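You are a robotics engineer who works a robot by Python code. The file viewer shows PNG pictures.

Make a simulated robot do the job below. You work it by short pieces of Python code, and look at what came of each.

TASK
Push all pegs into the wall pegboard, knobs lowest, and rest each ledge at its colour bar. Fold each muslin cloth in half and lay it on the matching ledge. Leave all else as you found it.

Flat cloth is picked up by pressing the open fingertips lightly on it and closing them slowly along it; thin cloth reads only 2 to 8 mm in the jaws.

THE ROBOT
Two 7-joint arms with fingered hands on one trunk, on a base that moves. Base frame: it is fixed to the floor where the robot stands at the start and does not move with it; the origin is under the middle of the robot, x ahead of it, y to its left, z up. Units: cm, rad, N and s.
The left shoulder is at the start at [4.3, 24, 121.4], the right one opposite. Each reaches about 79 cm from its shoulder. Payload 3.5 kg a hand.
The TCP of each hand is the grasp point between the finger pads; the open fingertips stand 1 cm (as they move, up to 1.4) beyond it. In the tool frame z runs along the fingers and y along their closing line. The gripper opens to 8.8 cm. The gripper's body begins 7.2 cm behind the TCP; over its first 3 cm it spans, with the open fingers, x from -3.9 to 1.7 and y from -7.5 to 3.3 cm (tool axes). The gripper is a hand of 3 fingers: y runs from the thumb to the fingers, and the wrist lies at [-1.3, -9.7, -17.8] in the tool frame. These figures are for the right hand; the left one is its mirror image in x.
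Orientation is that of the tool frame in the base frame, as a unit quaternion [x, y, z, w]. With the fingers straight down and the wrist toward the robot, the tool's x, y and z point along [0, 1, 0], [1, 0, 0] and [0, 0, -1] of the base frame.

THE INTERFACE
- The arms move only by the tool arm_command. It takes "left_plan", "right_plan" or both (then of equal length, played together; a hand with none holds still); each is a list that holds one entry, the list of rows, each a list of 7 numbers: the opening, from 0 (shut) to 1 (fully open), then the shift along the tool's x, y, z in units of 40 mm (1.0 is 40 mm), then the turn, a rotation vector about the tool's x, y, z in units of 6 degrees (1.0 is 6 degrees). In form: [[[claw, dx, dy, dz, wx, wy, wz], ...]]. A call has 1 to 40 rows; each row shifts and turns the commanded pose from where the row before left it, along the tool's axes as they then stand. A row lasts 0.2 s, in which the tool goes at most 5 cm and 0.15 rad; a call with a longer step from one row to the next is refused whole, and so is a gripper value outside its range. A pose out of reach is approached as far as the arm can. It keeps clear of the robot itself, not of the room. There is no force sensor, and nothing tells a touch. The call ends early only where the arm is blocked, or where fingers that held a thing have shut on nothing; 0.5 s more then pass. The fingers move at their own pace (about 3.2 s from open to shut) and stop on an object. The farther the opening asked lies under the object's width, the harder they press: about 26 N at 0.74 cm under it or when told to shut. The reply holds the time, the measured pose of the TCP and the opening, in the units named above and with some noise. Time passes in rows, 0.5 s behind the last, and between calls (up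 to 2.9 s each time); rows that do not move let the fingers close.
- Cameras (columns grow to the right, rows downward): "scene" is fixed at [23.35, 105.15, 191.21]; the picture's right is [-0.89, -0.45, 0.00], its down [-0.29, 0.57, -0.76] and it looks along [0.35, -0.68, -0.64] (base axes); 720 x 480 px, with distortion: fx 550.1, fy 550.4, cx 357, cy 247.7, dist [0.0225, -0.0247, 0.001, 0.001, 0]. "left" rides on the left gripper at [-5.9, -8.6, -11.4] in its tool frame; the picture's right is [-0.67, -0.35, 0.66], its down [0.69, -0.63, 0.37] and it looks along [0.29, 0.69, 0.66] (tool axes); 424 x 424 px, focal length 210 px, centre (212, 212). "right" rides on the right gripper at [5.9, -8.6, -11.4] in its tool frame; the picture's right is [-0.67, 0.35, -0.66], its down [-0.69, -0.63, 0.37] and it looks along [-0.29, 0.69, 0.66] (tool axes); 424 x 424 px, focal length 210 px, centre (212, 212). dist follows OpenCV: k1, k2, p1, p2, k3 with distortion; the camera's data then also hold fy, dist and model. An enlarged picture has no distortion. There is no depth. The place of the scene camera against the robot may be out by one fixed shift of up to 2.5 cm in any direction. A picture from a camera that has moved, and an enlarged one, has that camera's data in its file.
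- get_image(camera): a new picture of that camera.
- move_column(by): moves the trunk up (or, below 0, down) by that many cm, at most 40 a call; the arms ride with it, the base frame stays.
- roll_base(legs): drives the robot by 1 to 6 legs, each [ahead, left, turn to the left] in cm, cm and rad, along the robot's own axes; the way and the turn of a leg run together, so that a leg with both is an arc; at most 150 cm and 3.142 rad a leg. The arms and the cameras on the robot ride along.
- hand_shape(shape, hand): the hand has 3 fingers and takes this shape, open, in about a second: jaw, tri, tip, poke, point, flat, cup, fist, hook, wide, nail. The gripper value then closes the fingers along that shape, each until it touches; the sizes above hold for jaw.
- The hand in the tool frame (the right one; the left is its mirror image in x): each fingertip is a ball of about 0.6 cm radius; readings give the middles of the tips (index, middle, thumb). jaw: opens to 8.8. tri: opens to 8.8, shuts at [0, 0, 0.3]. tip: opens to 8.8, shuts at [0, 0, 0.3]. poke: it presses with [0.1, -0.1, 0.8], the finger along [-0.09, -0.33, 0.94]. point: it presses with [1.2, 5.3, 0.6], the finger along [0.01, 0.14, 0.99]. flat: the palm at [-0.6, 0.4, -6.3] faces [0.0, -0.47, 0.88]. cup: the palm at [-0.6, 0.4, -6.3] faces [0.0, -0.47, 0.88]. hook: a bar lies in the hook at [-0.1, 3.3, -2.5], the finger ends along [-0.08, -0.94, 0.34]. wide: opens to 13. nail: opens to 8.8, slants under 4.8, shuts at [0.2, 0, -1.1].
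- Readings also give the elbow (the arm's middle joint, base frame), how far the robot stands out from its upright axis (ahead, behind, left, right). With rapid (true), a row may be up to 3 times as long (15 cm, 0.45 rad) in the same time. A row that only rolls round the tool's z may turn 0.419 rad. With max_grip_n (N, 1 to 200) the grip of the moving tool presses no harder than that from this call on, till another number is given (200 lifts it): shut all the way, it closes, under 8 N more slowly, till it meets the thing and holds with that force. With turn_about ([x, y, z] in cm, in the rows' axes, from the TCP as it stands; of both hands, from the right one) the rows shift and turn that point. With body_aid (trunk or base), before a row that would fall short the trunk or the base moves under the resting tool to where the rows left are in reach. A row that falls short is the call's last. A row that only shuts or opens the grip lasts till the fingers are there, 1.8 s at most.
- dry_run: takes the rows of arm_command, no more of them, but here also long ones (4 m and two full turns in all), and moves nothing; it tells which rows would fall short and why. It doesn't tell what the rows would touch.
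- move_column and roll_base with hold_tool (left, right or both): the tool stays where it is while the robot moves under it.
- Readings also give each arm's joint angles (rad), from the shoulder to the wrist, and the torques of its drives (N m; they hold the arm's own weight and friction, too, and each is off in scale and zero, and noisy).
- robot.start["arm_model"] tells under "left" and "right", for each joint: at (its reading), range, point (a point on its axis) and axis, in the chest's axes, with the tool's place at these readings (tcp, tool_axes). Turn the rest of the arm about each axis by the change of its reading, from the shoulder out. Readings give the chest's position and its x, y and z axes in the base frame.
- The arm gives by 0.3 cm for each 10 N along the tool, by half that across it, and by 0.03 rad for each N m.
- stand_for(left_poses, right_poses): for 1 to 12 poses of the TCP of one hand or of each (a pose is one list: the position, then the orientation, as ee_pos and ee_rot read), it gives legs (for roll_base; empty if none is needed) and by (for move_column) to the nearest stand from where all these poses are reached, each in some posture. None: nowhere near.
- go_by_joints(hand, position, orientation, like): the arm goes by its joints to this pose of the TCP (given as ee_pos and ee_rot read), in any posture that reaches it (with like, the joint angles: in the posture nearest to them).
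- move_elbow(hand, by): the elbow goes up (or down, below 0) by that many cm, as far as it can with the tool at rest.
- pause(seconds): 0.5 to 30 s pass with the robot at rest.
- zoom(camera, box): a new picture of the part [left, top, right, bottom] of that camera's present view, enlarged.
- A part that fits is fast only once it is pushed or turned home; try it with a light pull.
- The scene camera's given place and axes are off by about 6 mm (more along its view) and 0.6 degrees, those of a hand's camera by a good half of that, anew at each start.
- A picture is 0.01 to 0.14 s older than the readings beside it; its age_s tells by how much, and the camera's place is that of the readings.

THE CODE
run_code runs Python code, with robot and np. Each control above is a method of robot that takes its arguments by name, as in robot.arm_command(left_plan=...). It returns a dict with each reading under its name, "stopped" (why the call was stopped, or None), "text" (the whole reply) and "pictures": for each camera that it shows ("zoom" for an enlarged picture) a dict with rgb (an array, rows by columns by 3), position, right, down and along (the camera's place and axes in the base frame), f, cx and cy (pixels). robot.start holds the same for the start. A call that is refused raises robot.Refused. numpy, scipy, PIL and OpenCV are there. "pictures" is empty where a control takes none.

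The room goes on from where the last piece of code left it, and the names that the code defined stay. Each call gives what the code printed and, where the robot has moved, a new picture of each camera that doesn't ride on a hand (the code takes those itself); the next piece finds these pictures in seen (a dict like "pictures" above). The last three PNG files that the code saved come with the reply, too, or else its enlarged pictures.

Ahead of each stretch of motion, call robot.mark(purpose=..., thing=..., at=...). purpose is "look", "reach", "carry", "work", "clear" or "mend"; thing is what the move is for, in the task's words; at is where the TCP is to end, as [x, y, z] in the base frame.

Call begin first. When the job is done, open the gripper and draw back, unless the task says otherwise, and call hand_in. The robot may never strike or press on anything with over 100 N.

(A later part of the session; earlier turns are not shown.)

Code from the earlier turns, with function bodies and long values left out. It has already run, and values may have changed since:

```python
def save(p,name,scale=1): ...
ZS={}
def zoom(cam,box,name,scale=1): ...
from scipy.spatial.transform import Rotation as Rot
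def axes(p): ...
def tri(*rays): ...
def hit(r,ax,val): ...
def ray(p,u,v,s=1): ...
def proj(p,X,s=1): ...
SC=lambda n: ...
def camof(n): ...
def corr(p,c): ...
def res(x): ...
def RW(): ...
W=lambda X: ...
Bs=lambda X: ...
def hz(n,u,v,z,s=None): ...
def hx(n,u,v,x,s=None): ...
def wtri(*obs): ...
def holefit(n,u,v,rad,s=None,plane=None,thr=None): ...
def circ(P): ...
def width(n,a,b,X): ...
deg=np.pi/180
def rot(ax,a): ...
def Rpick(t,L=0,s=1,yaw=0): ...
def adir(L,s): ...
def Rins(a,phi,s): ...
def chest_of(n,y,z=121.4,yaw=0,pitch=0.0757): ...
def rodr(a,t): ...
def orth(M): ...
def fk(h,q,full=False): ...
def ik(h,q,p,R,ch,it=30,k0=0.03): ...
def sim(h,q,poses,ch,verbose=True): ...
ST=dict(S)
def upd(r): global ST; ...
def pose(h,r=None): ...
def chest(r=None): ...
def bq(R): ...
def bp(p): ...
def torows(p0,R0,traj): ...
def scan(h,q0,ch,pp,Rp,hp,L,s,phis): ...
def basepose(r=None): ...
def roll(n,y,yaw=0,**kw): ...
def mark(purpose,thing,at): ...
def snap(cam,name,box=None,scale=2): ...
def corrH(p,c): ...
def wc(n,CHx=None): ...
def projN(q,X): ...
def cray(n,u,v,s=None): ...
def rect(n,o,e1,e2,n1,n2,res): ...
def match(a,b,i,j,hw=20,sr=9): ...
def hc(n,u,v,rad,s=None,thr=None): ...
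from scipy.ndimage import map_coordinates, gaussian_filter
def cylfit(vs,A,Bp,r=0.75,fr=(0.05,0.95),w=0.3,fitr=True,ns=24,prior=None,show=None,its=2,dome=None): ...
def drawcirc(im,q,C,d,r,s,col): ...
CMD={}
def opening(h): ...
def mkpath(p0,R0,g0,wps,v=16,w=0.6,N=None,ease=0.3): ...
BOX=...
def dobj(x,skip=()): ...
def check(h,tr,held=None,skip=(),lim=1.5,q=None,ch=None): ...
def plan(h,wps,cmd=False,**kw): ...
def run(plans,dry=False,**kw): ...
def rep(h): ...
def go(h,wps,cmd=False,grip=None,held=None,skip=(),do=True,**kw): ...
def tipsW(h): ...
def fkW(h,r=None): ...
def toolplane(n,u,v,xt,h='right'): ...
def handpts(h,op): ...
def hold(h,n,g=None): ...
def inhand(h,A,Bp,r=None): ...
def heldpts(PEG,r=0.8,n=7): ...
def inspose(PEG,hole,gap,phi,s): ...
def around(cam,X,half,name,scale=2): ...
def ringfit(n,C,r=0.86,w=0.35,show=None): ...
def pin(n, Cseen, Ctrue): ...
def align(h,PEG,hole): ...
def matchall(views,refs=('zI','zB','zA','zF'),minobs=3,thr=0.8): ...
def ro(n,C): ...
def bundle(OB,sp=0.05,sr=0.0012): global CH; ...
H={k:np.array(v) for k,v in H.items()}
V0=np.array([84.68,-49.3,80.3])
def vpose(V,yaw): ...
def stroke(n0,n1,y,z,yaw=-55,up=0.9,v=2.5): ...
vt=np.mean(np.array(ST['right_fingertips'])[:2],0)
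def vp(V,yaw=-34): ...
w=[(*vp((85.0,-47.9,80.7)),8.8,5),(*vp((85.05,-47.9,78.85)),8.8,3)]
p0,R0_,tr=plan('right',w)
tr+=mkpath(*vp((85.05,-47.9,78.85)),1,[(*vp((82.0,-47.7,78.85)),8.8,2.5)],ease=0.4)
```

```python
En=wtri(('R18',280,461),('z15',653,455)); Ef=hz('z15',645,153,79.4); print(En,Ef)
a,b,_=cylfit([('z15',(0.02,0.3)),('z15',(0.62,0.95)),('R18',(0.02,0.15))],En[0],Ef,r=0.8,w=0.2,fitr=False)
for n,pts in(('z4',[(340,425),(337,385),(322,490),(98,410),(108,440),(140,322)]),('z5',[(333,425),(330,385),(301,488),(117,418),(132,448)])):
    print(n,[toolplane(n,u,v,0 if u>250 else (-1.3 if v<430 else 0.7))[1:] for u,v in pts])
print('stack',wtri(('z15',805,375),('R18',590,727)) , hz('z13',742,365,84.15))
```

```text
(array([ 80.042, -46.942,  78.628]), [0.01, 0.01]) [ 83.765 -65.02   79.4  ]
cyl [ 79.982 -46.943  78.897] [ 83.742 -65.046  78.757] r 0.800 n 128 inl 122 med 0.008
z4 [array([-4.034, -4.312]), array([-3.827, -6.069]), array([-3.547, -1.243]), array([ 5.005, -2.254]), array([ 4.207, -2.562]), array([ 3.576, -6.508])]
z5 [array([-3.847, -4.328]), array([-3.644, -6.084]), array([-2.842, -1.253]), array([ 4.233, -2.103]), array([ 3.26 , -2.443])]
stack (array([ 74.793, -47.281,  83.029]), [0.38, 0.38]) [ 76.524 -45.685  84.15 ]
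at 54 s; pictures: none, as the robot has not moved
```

```python
def handpts(h,op):
    m=1 if h=='right' else -1; y=op/2+0.63; k=np.interp(op,[0,1.1,2.77,8.8],[3.2,3.6,4.37,5.5]); f=lambda a,b,c:np.interp(op,[1.1,2.77,8.8],[a,b,c])
    L=[('wrist',(-1.3,-9.7,-17.8),6),('flange',(-1.3,-5.0,-12.2),4.0),('palm',(-0.6,-1,-8.5),2.0),('mcp',(0.8,2.6,-7),0.9),('mcp',(-1.4,2.8,-6.5),0.85),('cam',(6.1,-9.4,-12.5),2.3),
       ('thb',(0,f(-2.1,-2.25,-2.8),-6.1),1.6),('th2',(0,f(-2.85,-3.03,-3.8),-4.3),1.0),('thip',(0,f(-2.1,-2.8,-4.7),-1.25),0.75),('thumb',(0,-y,0.25),0.52),
       ('ipip',(0.7,f(2.55,3.3,3.6),-3.0),0.75),('idip',(0.6,f(2.0,2.75,4.2),-1.25),0.7),('mpip',(-1.3,k,-2.25),0.65),('idx',(0.5,min(y,4.8),0.3),0.52),('mid',(-0.9,y,0.3),0.52)]
    return [(n,np.array([m*c[0],c[1],c[2]]),r) for n,c,r in L]
BOX['wall']=([85.9,-200,0],[100,200,250]); BOX['stack']=([47.4,-61.6,78.3],[76.55,-45.55,84.2])
Rg=Rpick(-4,0,-1,10); Pg=np.array([80.43,-49.0,78.93])-Rg[:,2]*0.28
p0,R0_=pose('right')
wps=[(p0+[0.4,0,2.4],R0_,8.0,5),((80.0,-44.8,82),Rpick(0,0,-1,-15),2.5,2.5),((80.4,-46,81.7),Rpick(-2,0,-1,2),2.5,1.2),(Pg+[0,0,1.9],Rg,2.5,5),(Pg,Rg,2.5,3)]
pl=plan('right',wps); check('right',pl[2],lim=0.8); 
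```

```text
right rows 19 ikerr 0.00 step 0.15 q [ 0.92  0.65 -1.04  1.14  1.02 -0.93  0.87] elb [ 49. -65. 107.] near: {('thumb', 'table'): (0.37, 18), ('idx', 'table'): (0.06, 18), ('mid', 'table'): (0.06, 18), ('mpip', 'wall'): (0.25, 18), ('thip', 'stack'): (-0.06, 9), ('thumb', 'stack'): (0.55, 8), ('th2', 'stack'): (0.25, 18)}
at 54 s; pictures: none, as the robot has not moved
```

```python
wps=[(p0+[0.5,0.2,2.0],R0_,8.2,6),((80.2,-43.8,82),Rpick(0,0,-1,-15),2.5,1.5),((80.45,-45.0,81.7),Rpick(-2,0,-1,2),2.5,1.3),(Pg+[0,0,1.9],Rg,2.5,5),(Pg,Rg,2.5,3)]
mark('mend','fallen peg',Pg)
go('right',wps); print(tipsW('right'))
around('right',(80.5,-49,79.5),85,'R19'); around('scene',V0,40,'z16',1.5)
```

```text
right rows 23 ikerr 0.00 step 0.10 q [ 0.92  0.65 -1.04  1.14  1.02 -0.93  0.87] elb [ 49. -65. 107.] near: {('thb', 'stack'): (0.87, 22), ('thumb', 'table'): (0.37, 22), ('idx', 'table'): (0.06, 22), ('mid', 'table'): (0.06, 22), ('mpip', 'wall'): (0.25, 22), ('ipip', 'wall'): (1.42, 11), ('thip', 'stack'): (0.54, 15), ('th2', 'stack'): (0.25, 22), ('mcp', 'wall'): (1.16, 18), ('thumb', 'stack'): (1.5, 15), ('idip', 'table'): (1.37, 22)}
dry: ok
right t 59.0 p [ 80.44 -48.97  79.13] err [-0.01  0.02 -0.08] [ 0.   0.2 -0.2] open 2.33 q [ 0.9   0.64 -1.01  1.15  1.01 -0.95  0.87] tq [13.04, 4.93, 3.96, 2.16, -0.14, 0.2, 0.11] tips [[0.47, 1.76, 0.35], [-0.88, 1.89, 0.26], [0.0, -1.86, 0.37]]
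[[ 82.06  -48.214  78.652]
 [ 82.424 -49.522  78.73 ]
 [ 78.581 -49.292  78.898]]
at 59 s; pictures: scene, R19.png, z16.png
```

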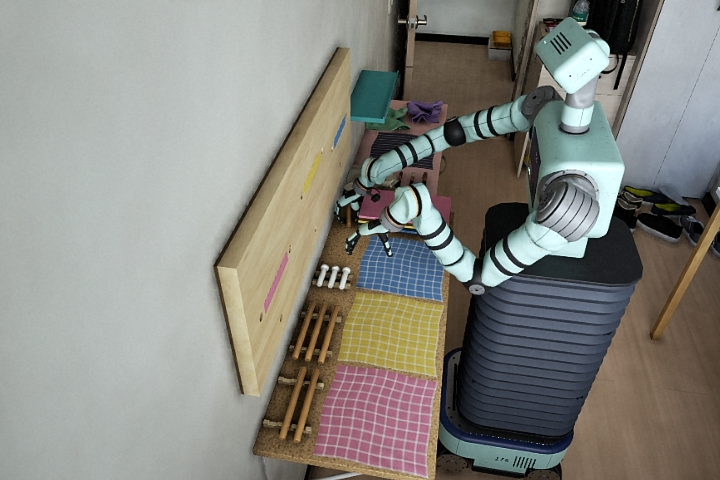

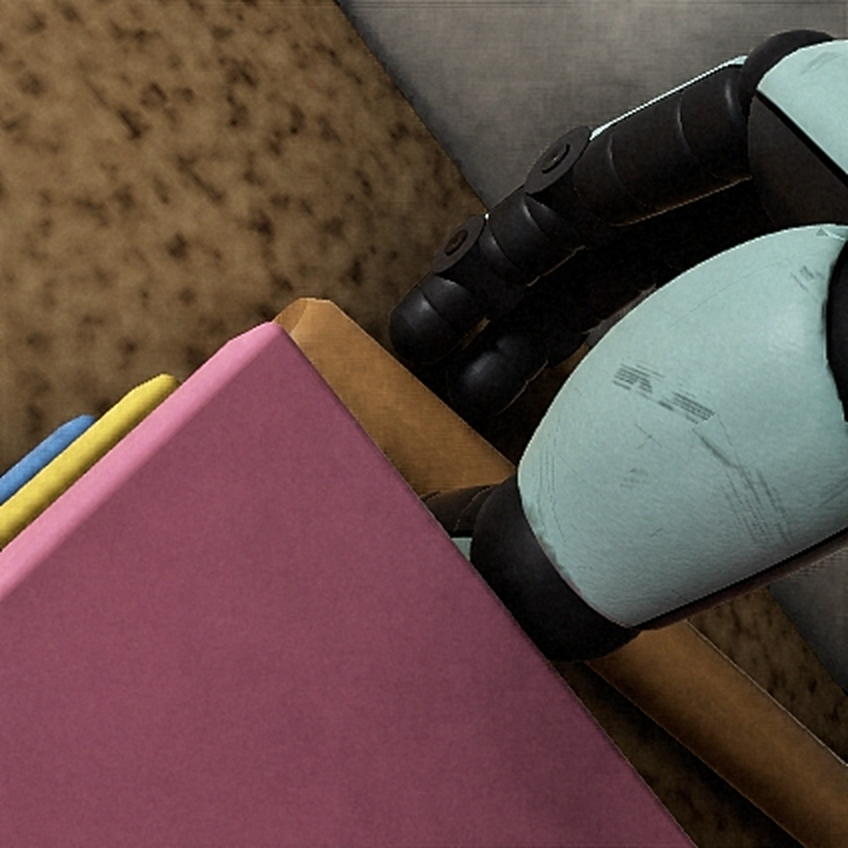

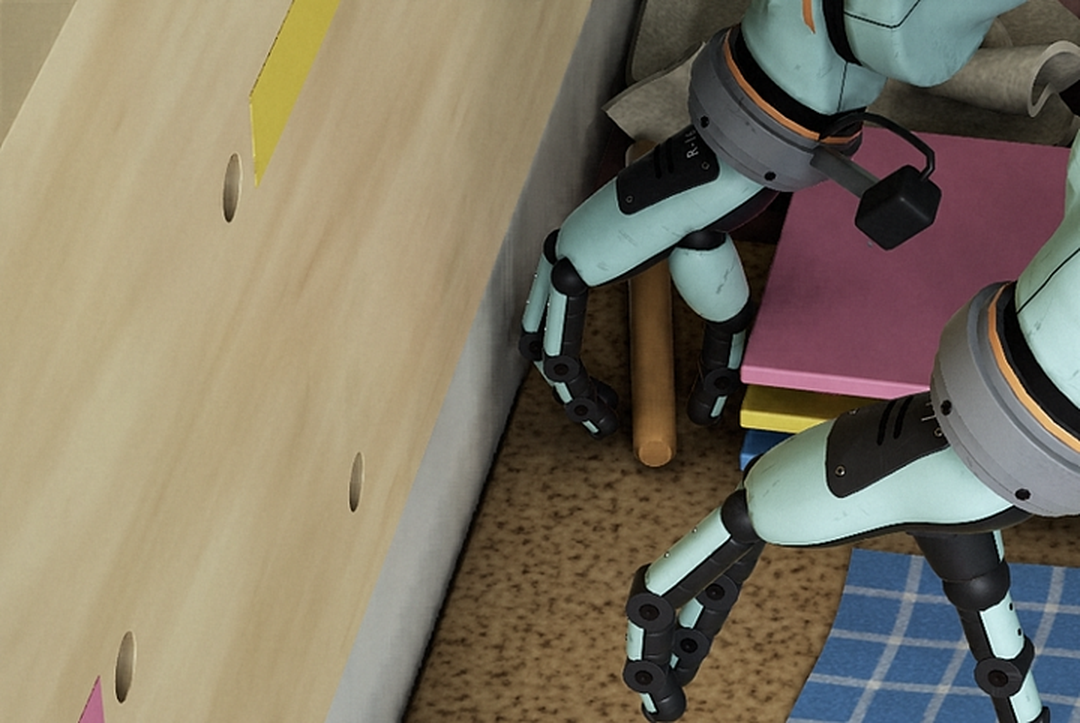

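```python
p0,R0_=pose('right'); R1=Rpick(-3,0,-1,8); R2=Rpick(0,0,-1,0)
tr=[(p0+[0,0,0.05],R0_,0.0),(p0+[0,0,0.05],R0_,0.0)]
tr=[(p0,R0_,0.0)]+mkpath(p0,R0_,0,[((80.3,-45.5,79.3),R1,0),((80.2,-38,79.25),R2,0)],v=7)
check('right',tr,held=[],lim=0.5)
mark('mend','fallen peg',tr[-1][0])
run({'right':(p0,R0_,tr)},max_grip_n=8); print(tipsW('right'))
around('right',(80.2,-42,79.5),110,'R20'); snap('scene','z17',[320,175,440,255],1.5)
```

```text
right rows 11 ikerr 0.00 step 0.06 q [ 0.94  0.38 -1.02  1.1   0.71 -1.15  1.35] elb [ 50. -58. 104.] near: {('th2', 'stack'): (0.06, 3), ('thumb', 'table'): (0.28, 10), ('mpip', 'wall'): (0.33, 0), ('idx', 'table'): (-0.02, 0), ('mid', 'table'): (-0.02, 0), ('thip', 'stack'): (0.5, 3)}
right t 62.3 p [ 80.2  -37.94  79.32] err [0.   0.06 0.07] [0.2 0.1 0.3] open 1.15 q [ 0.94  0.39 -1.02  1.13  0.72 -1.16  1.35] tq [14.04, 2.38, 4.15, 2.54, -0.15, 0.03, 0.06] tips [[0.49, 1.29, 0.32], [-0.91, 1.3, 0.25], [-0.01, -1.09, 0.25]]
[[ 81.491 -37.438  78.999]
 [ 81.508 -38.838  79.064]
 [ 79.113 -37.95   79.073]]
at 62 s; pictures: scene, R20.png, z17.png
```

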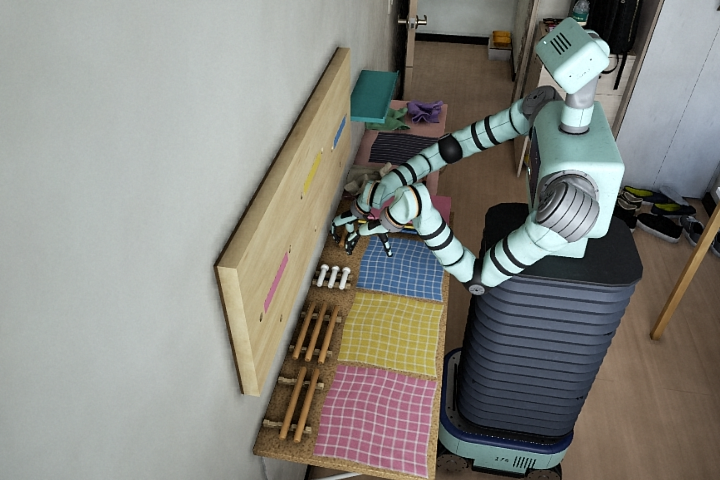

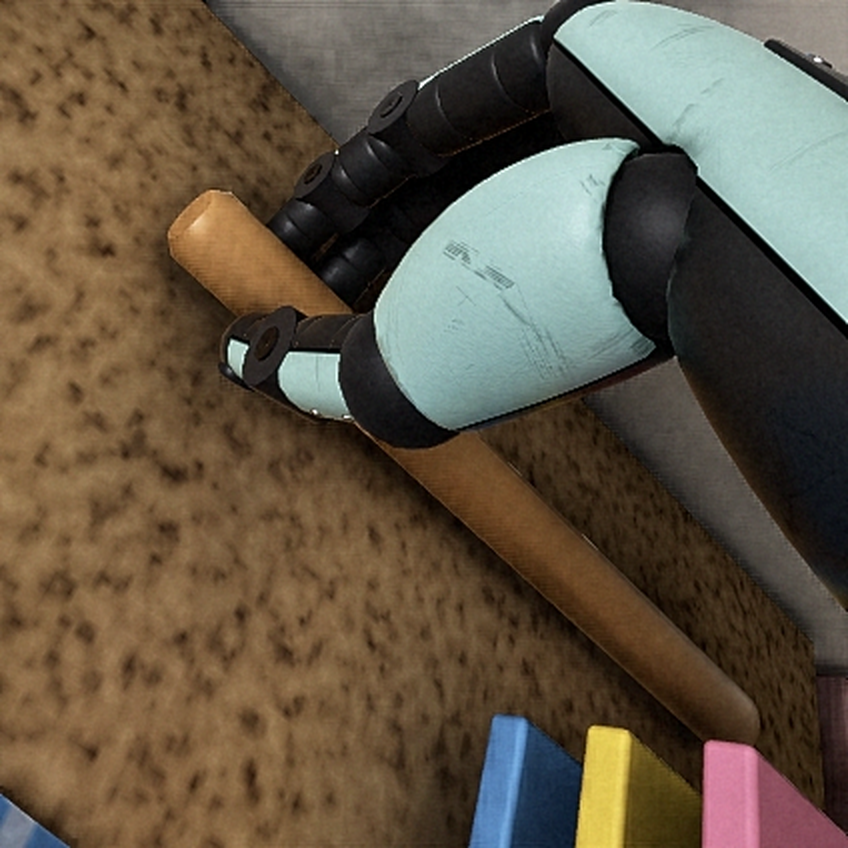

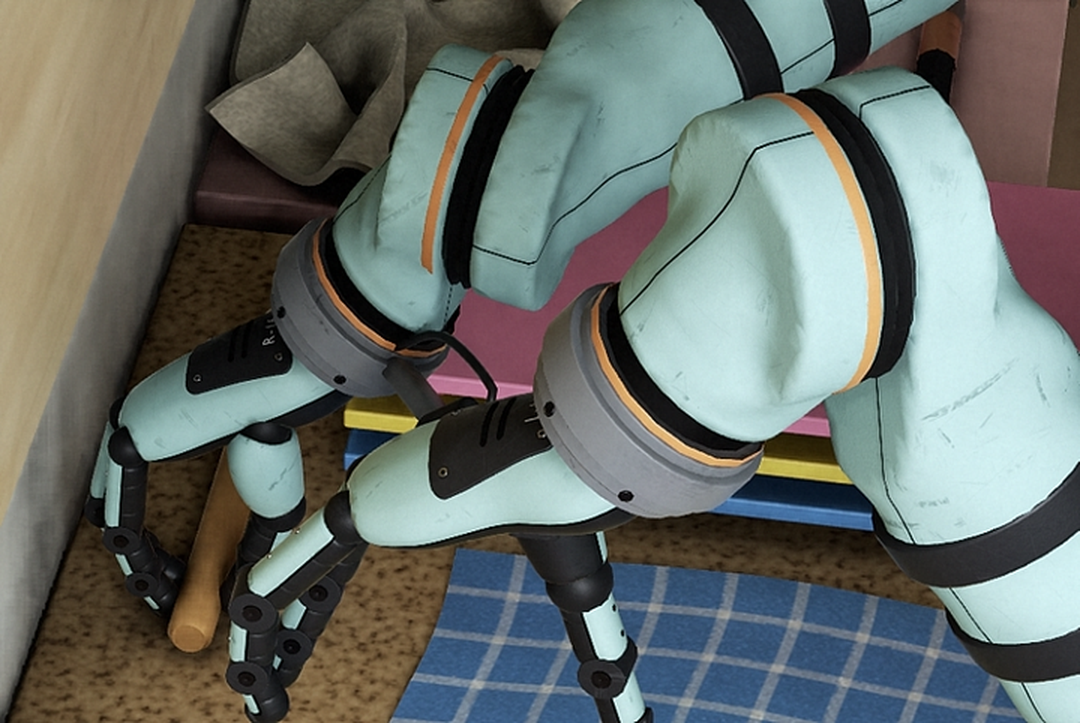

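```python
a,b,_=cylfit([('z17',(0.02,0.4)),('R20',(0.02,0.1)),('R20',(0.35,0.9))],(80.25,-35.9,79.1),(80.6,-55,79.05),r=0.8,w=0.3,fitr=False,its=3)
print(inhand('right',a,b),wtri(('R20',192,216),('z17',187,637)),hz('R20',728,712,79.0))
yg=-43.3; Cg=a+(b-a)*(yg-a[1])/(b[1]-a[1]); yaw=np.degrees(np.arctan2(b[0]-a[0],a[1]-b[1])); print(Cg,yaw)
Rg=Rpick(0,0,-1,yaw); Pg=np.array([Cg[0],yg,78.97])-Rg[:,2]*0.28
p0,R0_=pose('right')
tr=[(p0-[0,0,0.1],R0_,2.3/8.8)]+mkpath(p0-[0,0,0.1],R0_,2.3/8.8,[(Pg,Rg,2.3)],v=6)
mark('reach','fallen peg',Pg); check('right',tr,lim=0.5)
run({'right':(p0,R0_,tr)}); print(tipsW('right'))
p0,R0_=CMD['right']; dz=78.97-tipsW('right')[:,2].mean(); p1=p0+[0,0,dz]
run({'right':(p0,R0_,[(p1,R0_,0.0),(p1,R0_,0.0)])},max_grip_n=8); print(tipsW('right'))
around('right',(80.2,-45,79.5),130,'R21'); snap('scene','z18',[320,175,440,255],1.5)
```

```text
cyl [ 80.328 -35.899  79.154] [ 80.429 -55.003  78.942] r 0.800 n 127 inl 118 med 0.006
(array([2.035, 0.135, 0.173]), array([-17.07 ,   0.139,   0.323])) (array([ 80.352, -35.558,  79.176]), [0.04, 0.04]) [ 80.595 -54.66   79.   ]
[ 80.367 -43.3    79.072] 0.3035733173634765
right rows 7 ikerr 0.00 step 0.03 q [ 0.9   0.51 -1.02  1.18  0.75 -1.09  1.28] elb [ 49. -62. 105.] near: {('thumb', 'table'): (0.25, 0), ('idx', 'table'): (0.2, 1), ('mid', 'table'): (0.19, 0)}
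right t 63.9 p [ 80.26 -43.31  79.23] err [-0.11 -0.01 -0.02] [-0.2  0.   0.1] open 2.15 q [ 0.89  0.52 -1.    1.2   0.74 -1.11  1.28] tq [13.29, 3.63, 4.09, 2.81, -0.19, 0.05, 0.11] tips [[0.48, 1.71, 0.26], [-0.88, 1.79, 0.36], [0.06, -1.82, 0.23]]
[[ 81.964 -42.822  78.968]
 [ 82.054 -44.182  78.872]
 [ 78.437 -43.27   79.001]]
right t 65.2 p [ 80.27 -43.35  79.24] err [-0.1  -0.05 -0.03] [-0.2  0.1  0.1] open 1.07 q [ 0.89  0.52 -1.    1.2   0.74 -1.11  1.28] tq [13.76, 3.15, 3.9, 2.49, -0.18, 0.14, 0.1] tips [[0.52, 1.15, 0.3], [-1.06, 1.25, 0.3], [-0.05, -1.11, 0.35]]
[[ 81.413 -42.821  78.936]
 [ 81.526 -44.401  78.942]
 [ 79.158 -43.409  78.892]]
at 65 s; pictures: scene, R21.png, z18.png
```

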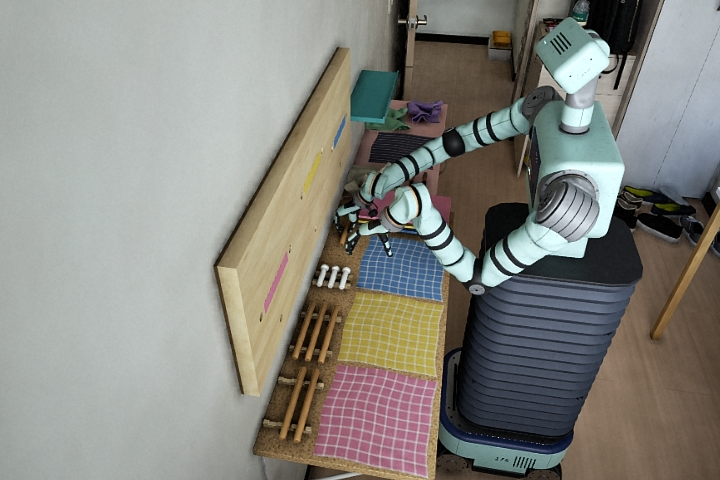

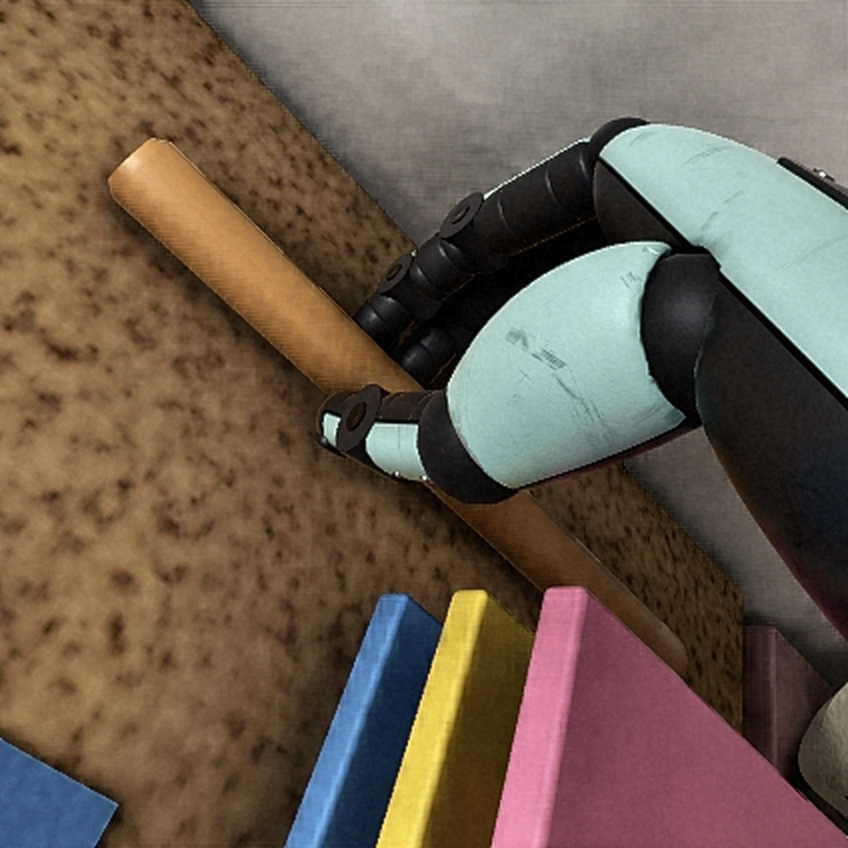

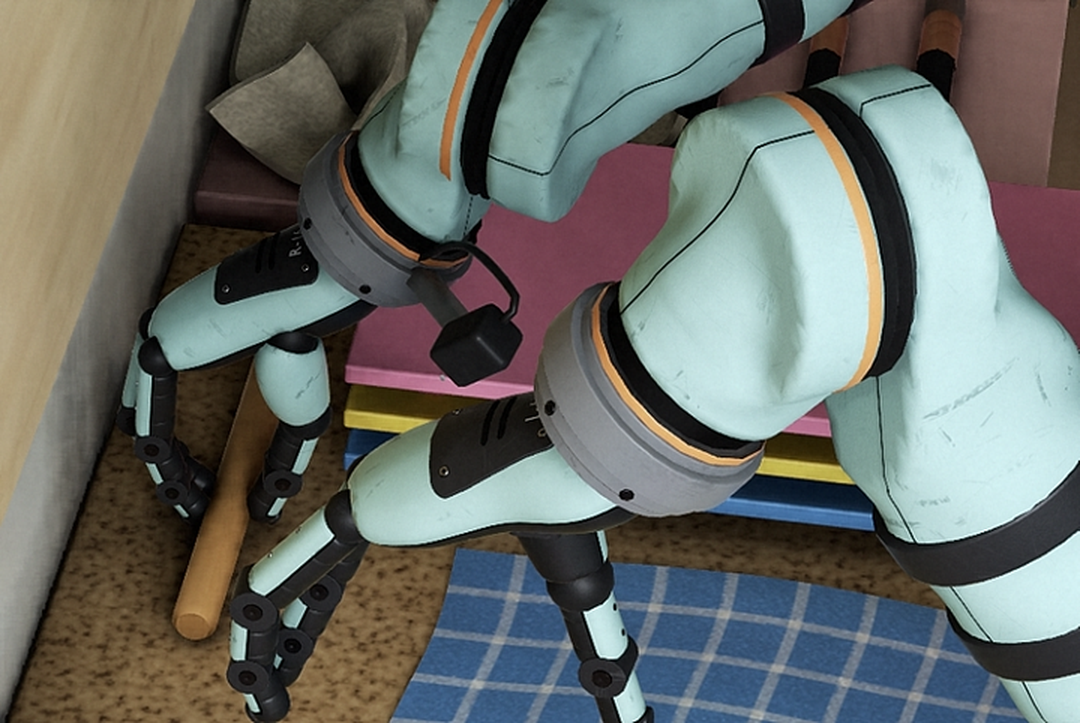

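```python
a,b,_=cylfit([('z18',(0.02,0.4)),('R21',(0.02,0.35)),('R21',(0.6,0.75))],(80.25,-35.7,79.0),(80.5,-54.85,79.0),r=0.8,w=0.3,fitr=False,its=3)
PEG=inhand('right',a,b); print(PEG,wtri(('R21',132,163),('z18',191,627)))
EX=np.array([1,-0.003,0]); EX/=np.linalg.norm(EX)
pi_,Ri=inspose(PEG,H['bR'],0.9,3,-1)
p0,R0_=pose('right')
wps=[(p0+[-0.4,0,3.2],R0_,0,7),((75.5,-44,90.5),Rpick(5,0,-1,10),0),((68,-49.5,105),Rpick(4,0,-1,60),0),(pi_-[2,0,0.2],Ri,0),(pi_,Ri,0,4)]
mark('carry','fallen peg',pi_)
go('right',wps,held=heldpts(PEG),grip=10)
def lookins(h,key,tag,PEG,extra=(),scale=0):
    hole=H[key]; n1='z'+tag; n2=h[0].upper()+tag
    around('scene',hole-[7,0,0],42,n1,1.5 if scale else 0); around(h,hole-[3.5,0,0],65,n2,2 if scale else 0)
    return n1,n2
n1,n2=lookins('right','bR','22',PEG,scale=1)
p,R=pose('right'); c,_=ringfit(n2,H['bR'])
a,b,_=cylfit([(n1,(0.03,0.25)),(n1,(0.55,0.97)),(n2+'_f',(0.03,0.3)),(n2,(0.62,0.96))],p+R@PEG[0],p+R@PEG[1],r=0.8,w=0.3,fitr=False,its=3,show='c.png')
print('offset',b-c,inhand('right',a,b))
```

```text
cyl [ 80.367 -35.698  78.931] [ 80.325 -54.852  78.914] r 0.795 n 123 inl 110 med 0.006
(array([7.651, 0.16 , 0.278]), array([-11.502,  -0.034,   0.372])) (array([ 80.406, -36.502,  78.865]), [0.03, 0.03])
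right rows 23 ikerr 0.00 step 0.21 q [ 1.18  1.18 -0.66  1.46  2.69 -1.89 -0.37] elb [ 46. -76. 122.] near: {('thb', 'stack'): (1.49, 0), ('th2', 'stack'): (1.36, 0), ('thumb', 'table'): (0.55, 0), ('mpip', 'wall'): (1.39, 0), ('idx', 'table'): (0.49, 0), ('mid', 'table'): (0.5, 0), ('held', 'table'): (0.19, 0), ('held', 'board'): (0.92, 22)}
dry: ok
right t 70.3 p [ 69.41 -54.8  114.43] err [-0.19 -0.08 -0.1 ] [ 0.2 -0.3 -0.4] open 1.18 q [ 1.21  1.23 -0.72  1.5   2.7  -1.82 -0.41] tq [12.04, 5.97, 5.29, 0.41, 0.3, 0.38, 0.09] tips [[0.52, 1.15, 0.3], [-0.91, 1.13, 0.29], [-0.05, -1.09, 0.2]]
ring R22 [ 82.    -54.604 114.168] r 0.891 52 45
cyl [ 61.757 -54.732 114.433] [ 80.913 -54.693 114.013] r 0.795 n 181 inl 159 med 0.010
offset [-1.087 -0.089 -0.155] (array([ 7.649,  0.097, -0.077]), array([-11.502,   0.041,   0.539]))
at 70 s; pictures: scene, z22.png, R22.png
```

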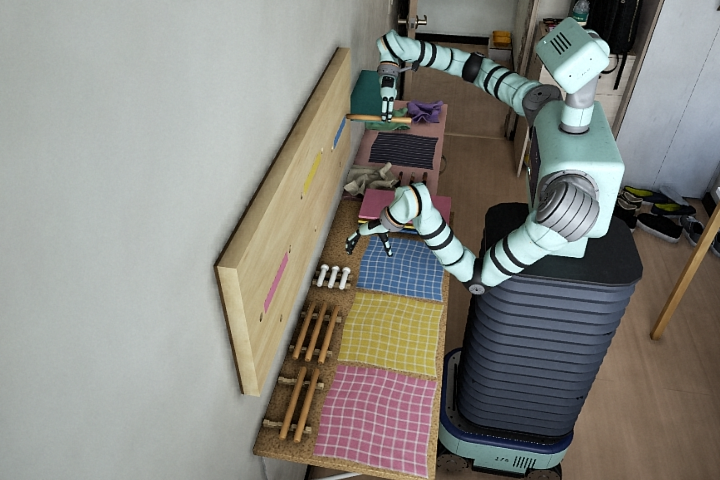

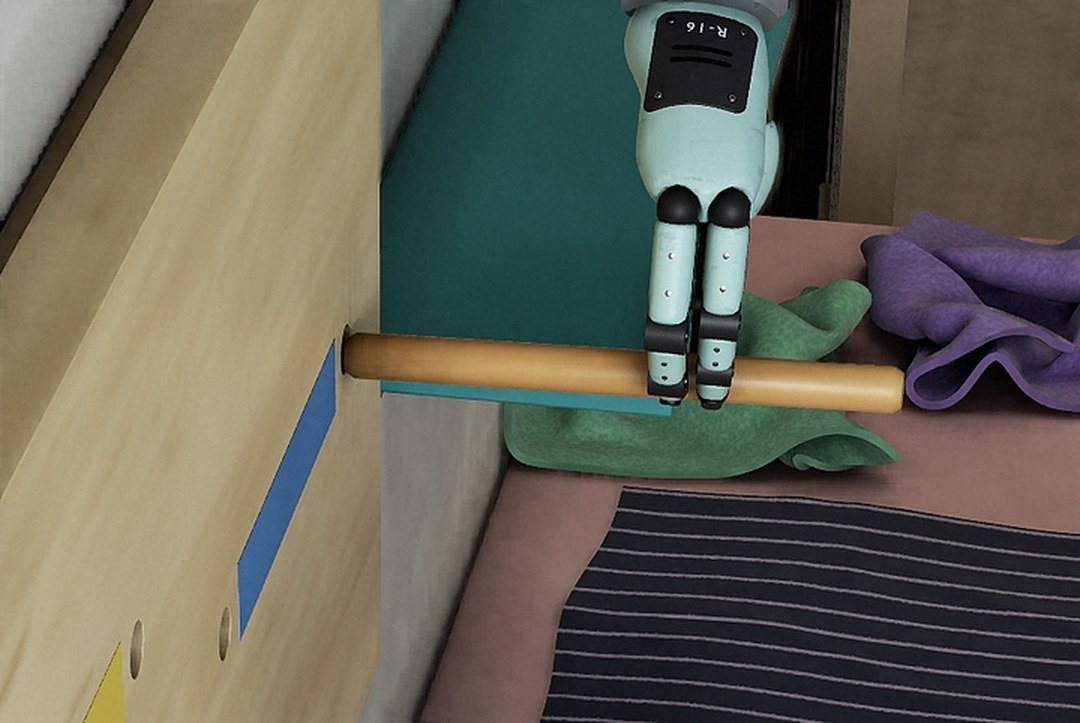

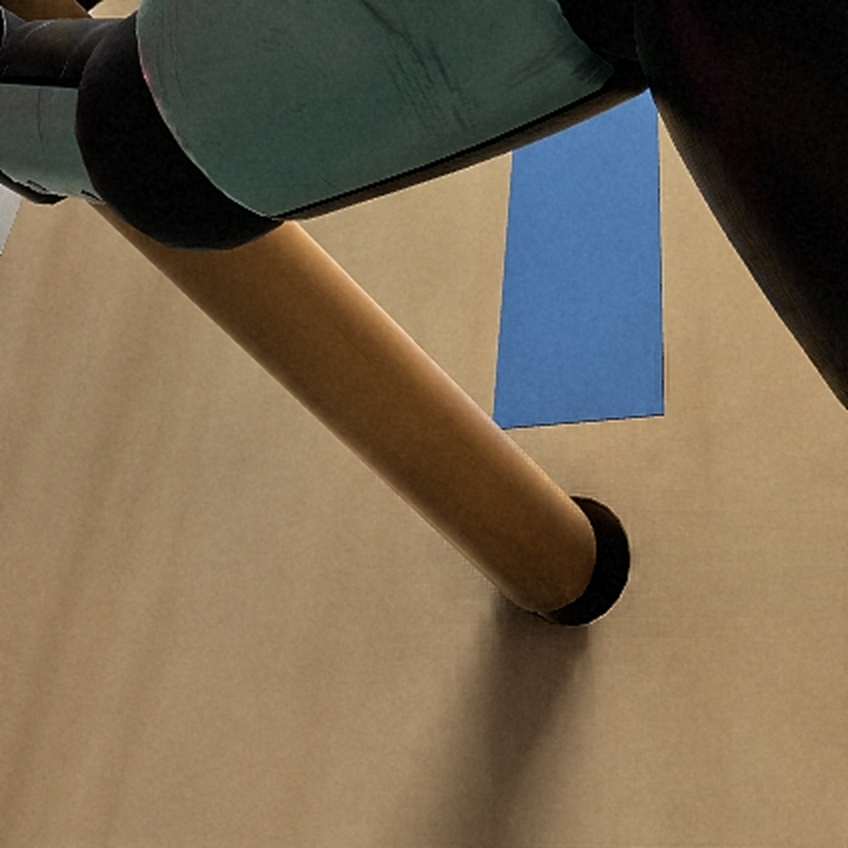

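```python
def endfit(n,a,b,which,guess=0.0,w=1.2):
    # place of an end face along the axis, from the silhouette in a side view
    q=wc(n); im=gaussian_filter(q['rgb'].astype(float),(1,1,0)); d=(b-a)/np.linalg.norm(b-a); E=b if which else a; d=d if which else -d
    ss=np.linspace(-w,w,121)+guess; uv=projN(q,E+ss[:,None]*d)-0.5
    pr=np.stack([map_coordinates(im[...,c],[uv[:,1],uv[:,0]],order=1) for c in range(3)],1); g=gaussian_filter(np.linalg.norm(np.gradient(pr,axis=0),axis=1),1.5); k=g.argmax()
    vv=E-q['position']; vv/=np.linalg.norm(vv); cs=abs(vv@d); return ss[k]-0.58*cs/np.sqrt(1-cs*cs)
print(hit(cray('z22',343,354),1,b[1]),hit(cray('z22',904,389),1,a[1]),endfit('z22',a,b,0))
n1,n2=lookins('right','bR','23',PEG)
a2,b2,_=cylfit([(n1,(0.03,0.25)),(n1,(0.55,0.97)),(n2+'_f',(0.03,0.3)),(n2,(0.62,0.96))],a,b,r=0.8,w=0.2,fitr=False,its=2)
```

```text
[ 82.075 -54.693 113.999] [ 62.373 -54.732 114.472] -0.6960432346629816
cyl [ 61.757 -54.732 114.432] [ 80.913 -54.693 114.011] r 0.794 n 182 inl 155 med 0.010
at 70 s; pictures: 138_zoom.png, 140_zoom.png
```

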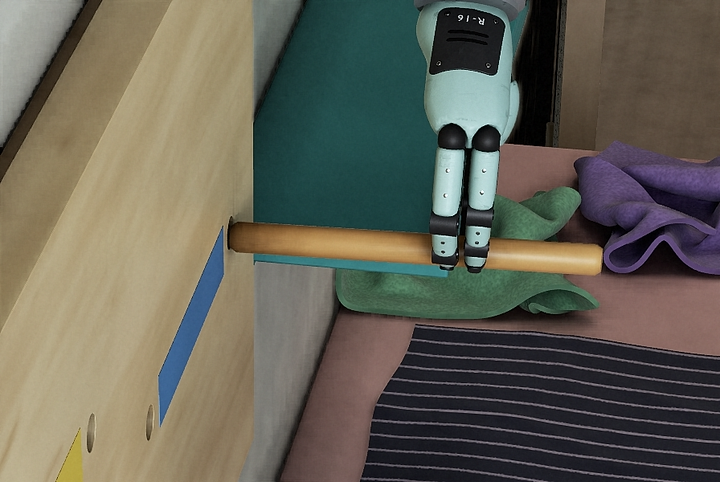

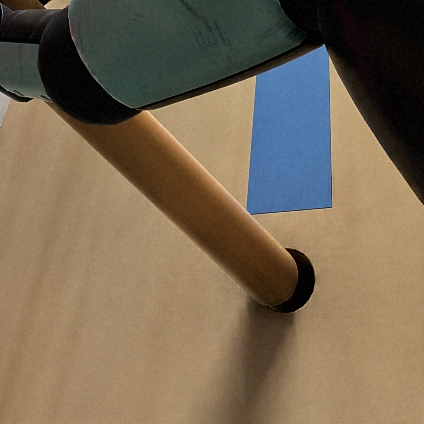

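```python
LP=19.5
d=(b-a)/np.linalg.norm(b-a); a=a+0.68*d; b=a+LP*d; PEG=inhand('right',a,b)
def align(h,PEG,hole):
    p,R=pose(h); d=R@(PEG[1]-PEG[0]); d/=np.linalg.norm(d); R1=Rot.from_rotvec(np.cross(d,EX)).as_matrix()@R
    return hole-R1@PEG[1],R1
def meas_r(key,tag,PEG,scale=0,vis=(0.62,0.93)):
    n1,n2=lookins('right',key,tag,PEG,scale=scale); p,R=pose('right')
    a,b,_=cylfit([(n1,(0.03,0.22)),(n1,(0.5,vis[1])),(n2+'_f',(0.03,0.28)),(n2,(0.6,vis[1]))],p+R@PEG[0],p+R@PEG[1],r=0.8,w=0.3,fitr=False,its=3)
    d=(b-a)/np.linalg.norm(b-a); e=endfit(n1,a,b,0); a=a-e*d; b=a+LP*d
    P=inhand('right',a,b); m=a+d*(H[key][0]-a[0])/d[0]
    print('depth %.2f slip %.2f'%(b[0]-H[key][0],e),'axis at mouth',(m-H[key])[1:],'dir deg',(d-EX)[1:]/deg,'in hand',P); return P
ph,Rh=align('right',PEG,H['bR'])
mark('work','fallen peg',ph+3*EX)
run({'right':plan('right',[(ph-0.1*EX,Rh,0,1)])})
PEG=meas_r('bR','24',PEG,1)
```

```text
right t 71.9 p [ 69.38 -54.6  114.36] err [ 0.01  0.06 -0.02] [0.1 0.3 0.3] open 1.18 q [ 1.2   1.23 -0.7   1.51  2.68 -1.8  -0.42] tq [11.94, 5.99, 5.19, 0.51, 0.3, 0.37, 0.04] tips [[0.52, 1.15, 0.3], [-0.91, 1.13, 0.29], [-0.05, -1.09, 0.2]]
cyl [ 62.414 -54.565 114.239] [ 81.914 -54.547 114.146] r 0.791 n 188 inl 162 med 0.012
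depth -0.09 slip 0.01 axis at mouth [ 0.073 -0.075] dir deg [ 0.224 -0.274] in hand (array([ 6.975,  0.062, -0.062]), array([-12.515,  -0.008,   0.55 ]))
at 72 s; pictures: scene, z24.png, R24.png
```

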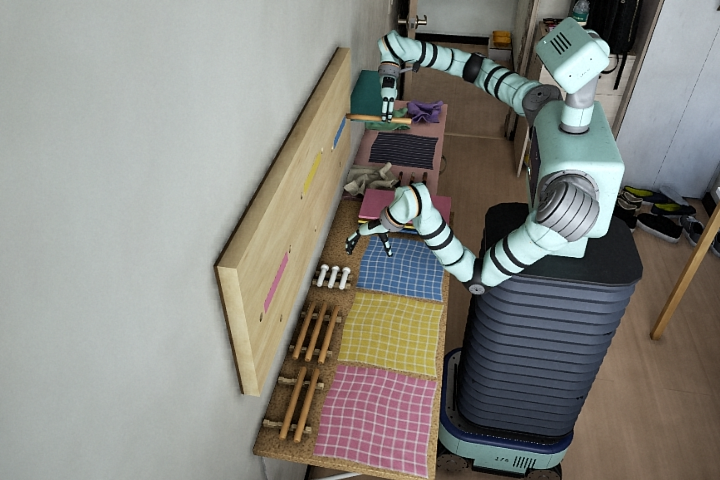

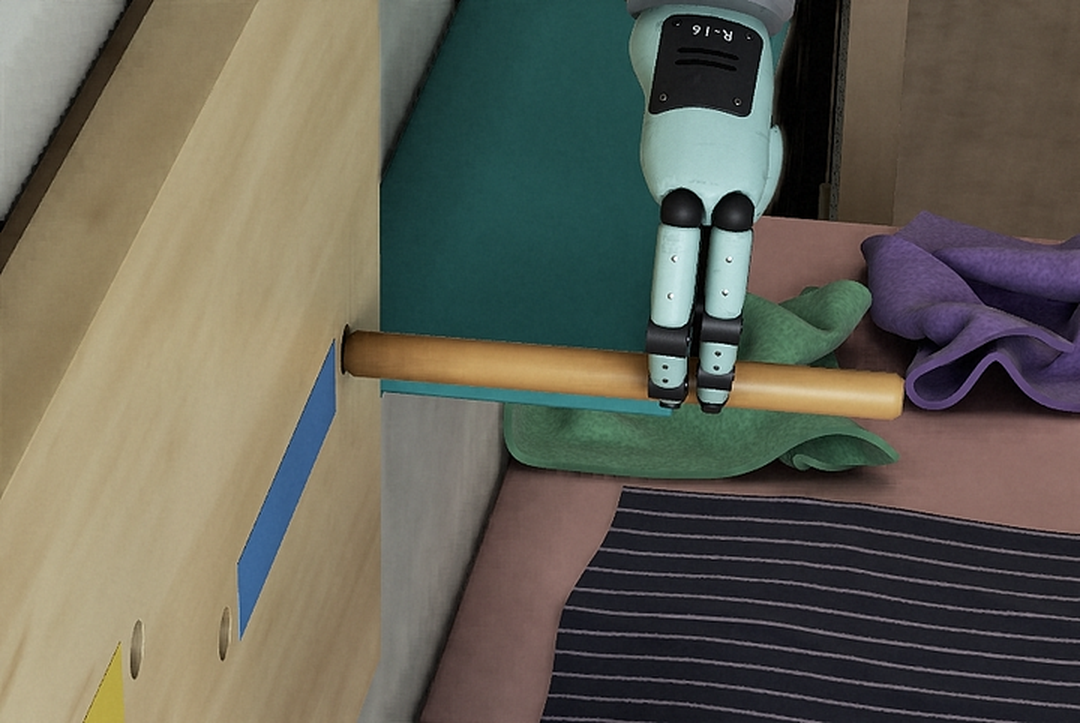

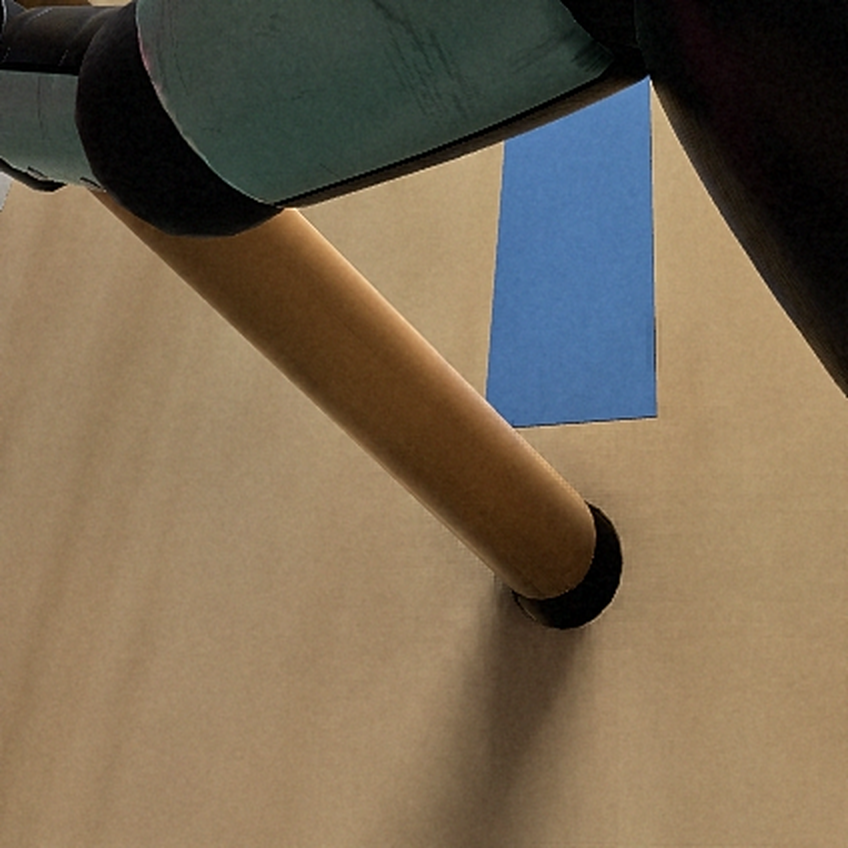

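```python
p0,R0_=CMD['right']
run({'right':plan('right',[(p0+0.75*EX+[0,-0.06,0.07],R0_,0,1.2)],cmd=True)})
PEG=meas_r('bR','25',PEG,1,vis=(0.6,0.88))
```

```text
right t 73.1 p [ 69.93 -54.63 114.5 ] err [-0.19  0.09  0.05] [-0.2  0.   0.4] open 1.18 q [ 1.21  1.21 -0.71  1.48  2.68 -1.82 -0.42] tq [13.09, 5.81, 5.08, -0.83, -0.25, 0.48, -0.08] tips [[0.63, 1.23, 0.32], [-0.91, 1.13, 0.29], [0.13, -1.19, 0.23]]
cyl [ 62.954 -54.553 114.38 ] [ 82.454 -54.594 114.19 ] r 0.794 n 185 inl 157 med 0.011
depth 0.31 slip 0.14 axis at mouth [ 0.027 -0.025] dir deg [ 0.054 -0.557] in hand (array([ 7.115,  0.12 , -0.104]), array([-12.368,  -0.052,   0.704]))
at 73 s; pictures: scene, z25.png, R25.png
```

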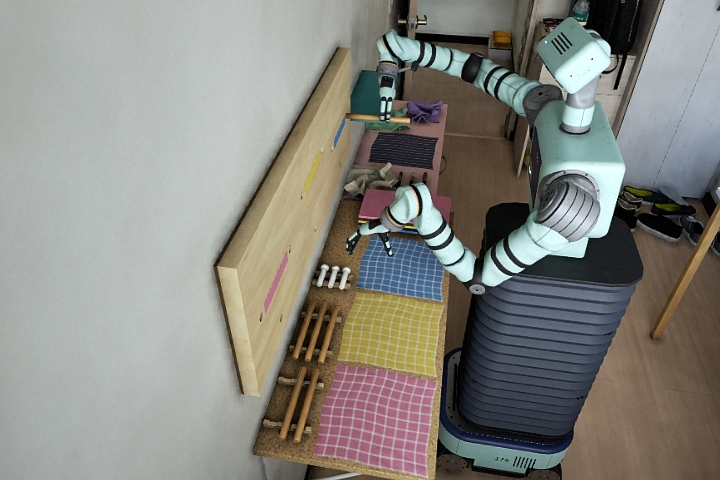

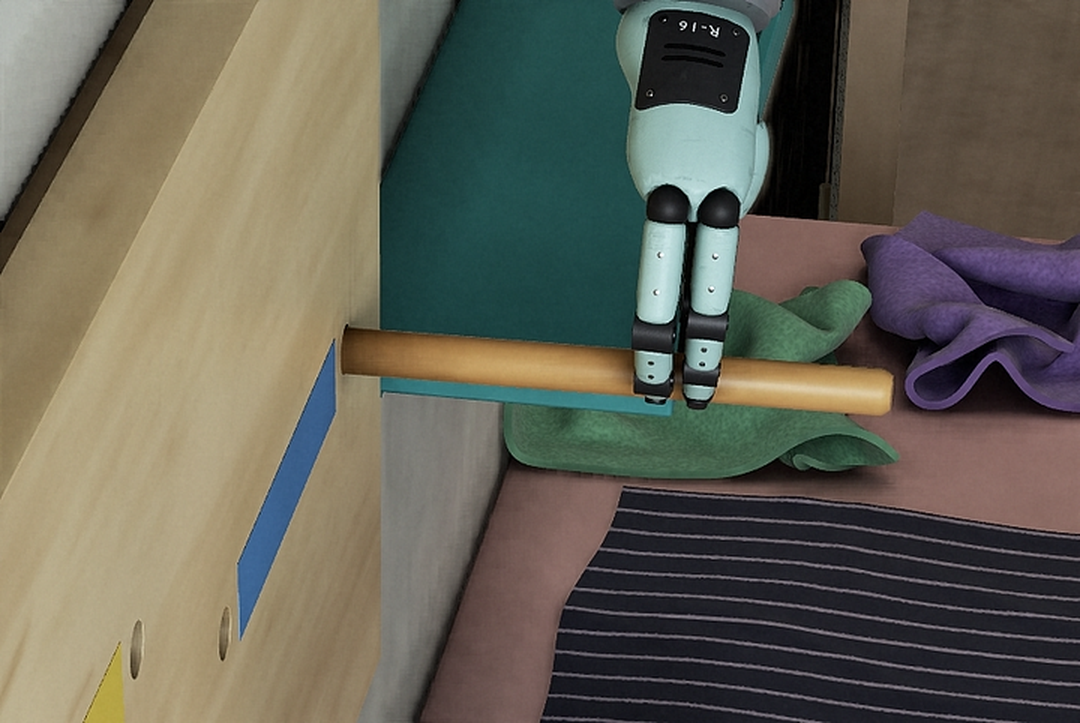

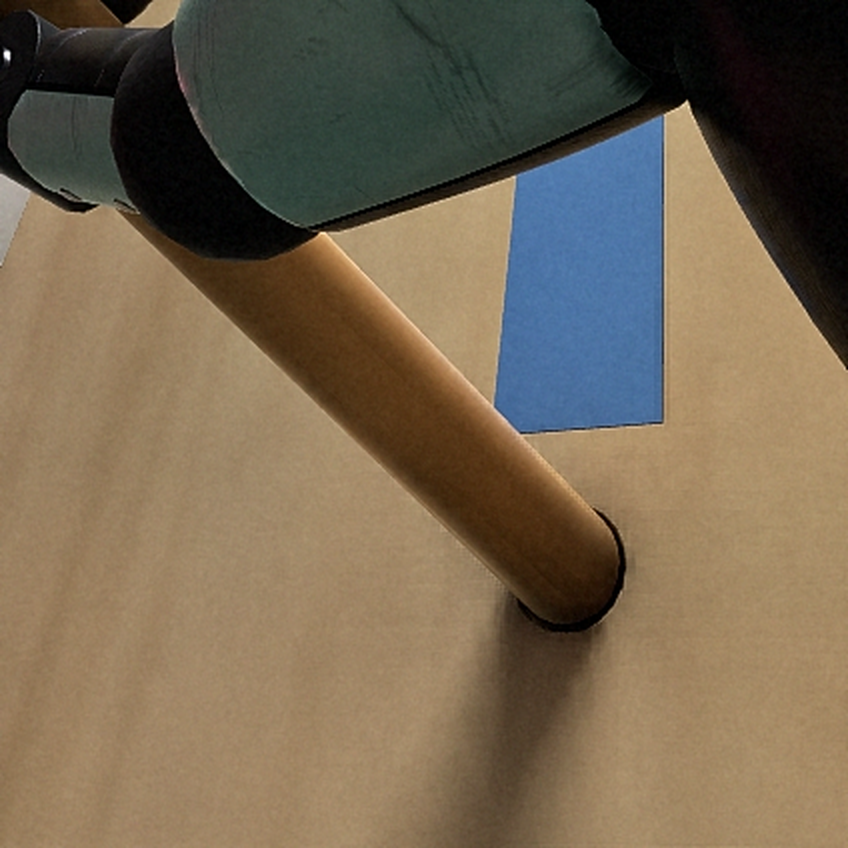

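```python
def wrench(h,ref,r=None,pt=None):
    r=r or ST; c=chest(r); X,T,P,A=fk(h,r[h+'_joint angles'],True); P=P@c[1].T+c[0]; A=A@c[1].T; pt=pose(h,r)[0] if pt is None else pt
    J=np.cross(A,(pt-P)/100); dt=np.array(r[h+'_joint torques'])-ref[h+'_joint torques']; sg=np.array([.6,.5,.4,.4,.08,.08,.06])
    F=np.linalg.lstsq(J/sg[:,None],dt/sg,rcond=None)[0]; return np.round(F,1),np.round(dt-J@F,2)
REF=ZS['R24']['st']; print(wrench('right',REF))
p0,R0_=CMD['right']
p1=p0+0.4*EX
run({'right':(p0,R0_,[(p0,R0_,0.),(p0+0.2*EX,R0_,0.),(p1,R0_,0.)])},max_grip_n=24); print(wrench('right',REF))
PEG=meas_r('bR','26',PEG,0,vis=(0.6,0.88))
```

```text
(array([ 4.2, -0.5, -0.1]), array([ 0.89, -0.41, -0.32, -0.46,  0.01, -0.03,  0.02]))
right t 74.1 p [ 70.38 -54.73 114.49] err [-0.14 -0.    0.04] [-0.2  0.   0. ] open 0.85 q [ 1.22  1.2  -0.72  1.46  2.67 -1.82 -0.42] tq [12.79, 5.03, 5.16, 0.05, -0.28, 0.75, -0.09] tips [[1.32, 0.92, 0.27], [-0.94, 1.04, 0.23], [0.46, -1.21, 0.31]]
(array([ 5.6,  1.4, -1.2]), array([ 0.69, -0.27, -0.02,  0.26, -0.03, -0.02,  0.04]))
cyl [ 63.261 -54.943 114.209] [ 82.765 -54.581 114.202] r 0.796 n 179 inl 157 med 0.008
depth 0.36 slip 0.39 axis at mouth [ 0.025 -0.017] dir deg [ 1.236 -0.018] in hand (array([ 7.517, -0.234,  0.029]), array([-11.969,   0.126,   0.678]))
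at 74 s; pictures: scene, 155_zoom.png, 157_zoom.png
```

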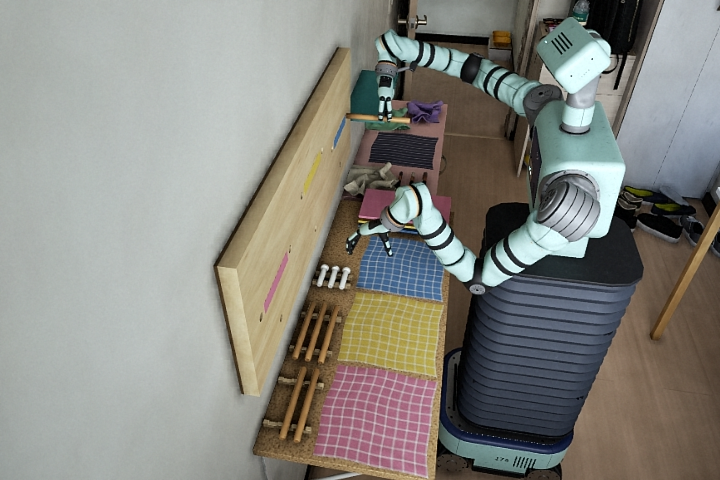

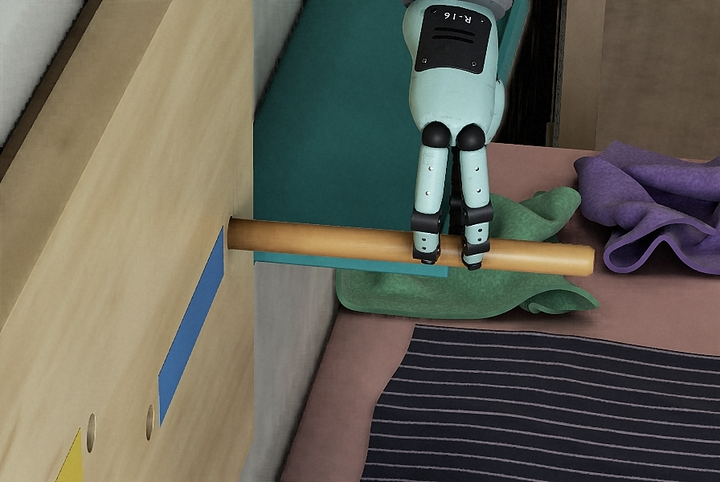

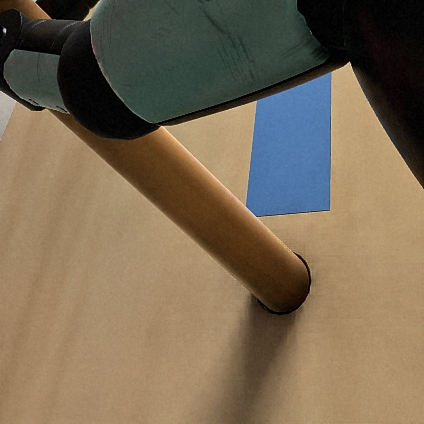

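```python
mark('reach','end of the peg',(60,-55,114.2))
r=upd(robot.hand_shape(shape='fist',hand='left')); print({k:v for k,v in r.items() if k.startswith('left')})
p,R=pose('left'); around('scene',p+[-3,0,5],40,'z27',1.5); snap('left','L27',[110,140,330,360]); around('right',p+[-3,0,5],40,'R27')
```

```text
{'left_ee_pos': [67.58, 9.76, 99.65], 'left_ee_rot': [0.593, 0.805, 0.0, -0.002], 'left_opening': 0.0, 'left_shape': 'fist', 'left_fingertips': [[-0.46, -0.51, -4.46], [0.77, -0.66, -4.33], [-1.78, 1.91, -1.76]], 'left_joint angles': [0.538, -0.148, 0.127, 2.145, 0.756, -2.461, 0.871], 'left_joint torques': [9.09, -0.13, -1.18, 3.45, 0.03, 0.23, -0.02], 'left_elbow': [40.9, 1.1, 95.4]}
at 76 s; pictures: scene, z27.png, L27.png, R27.png
```

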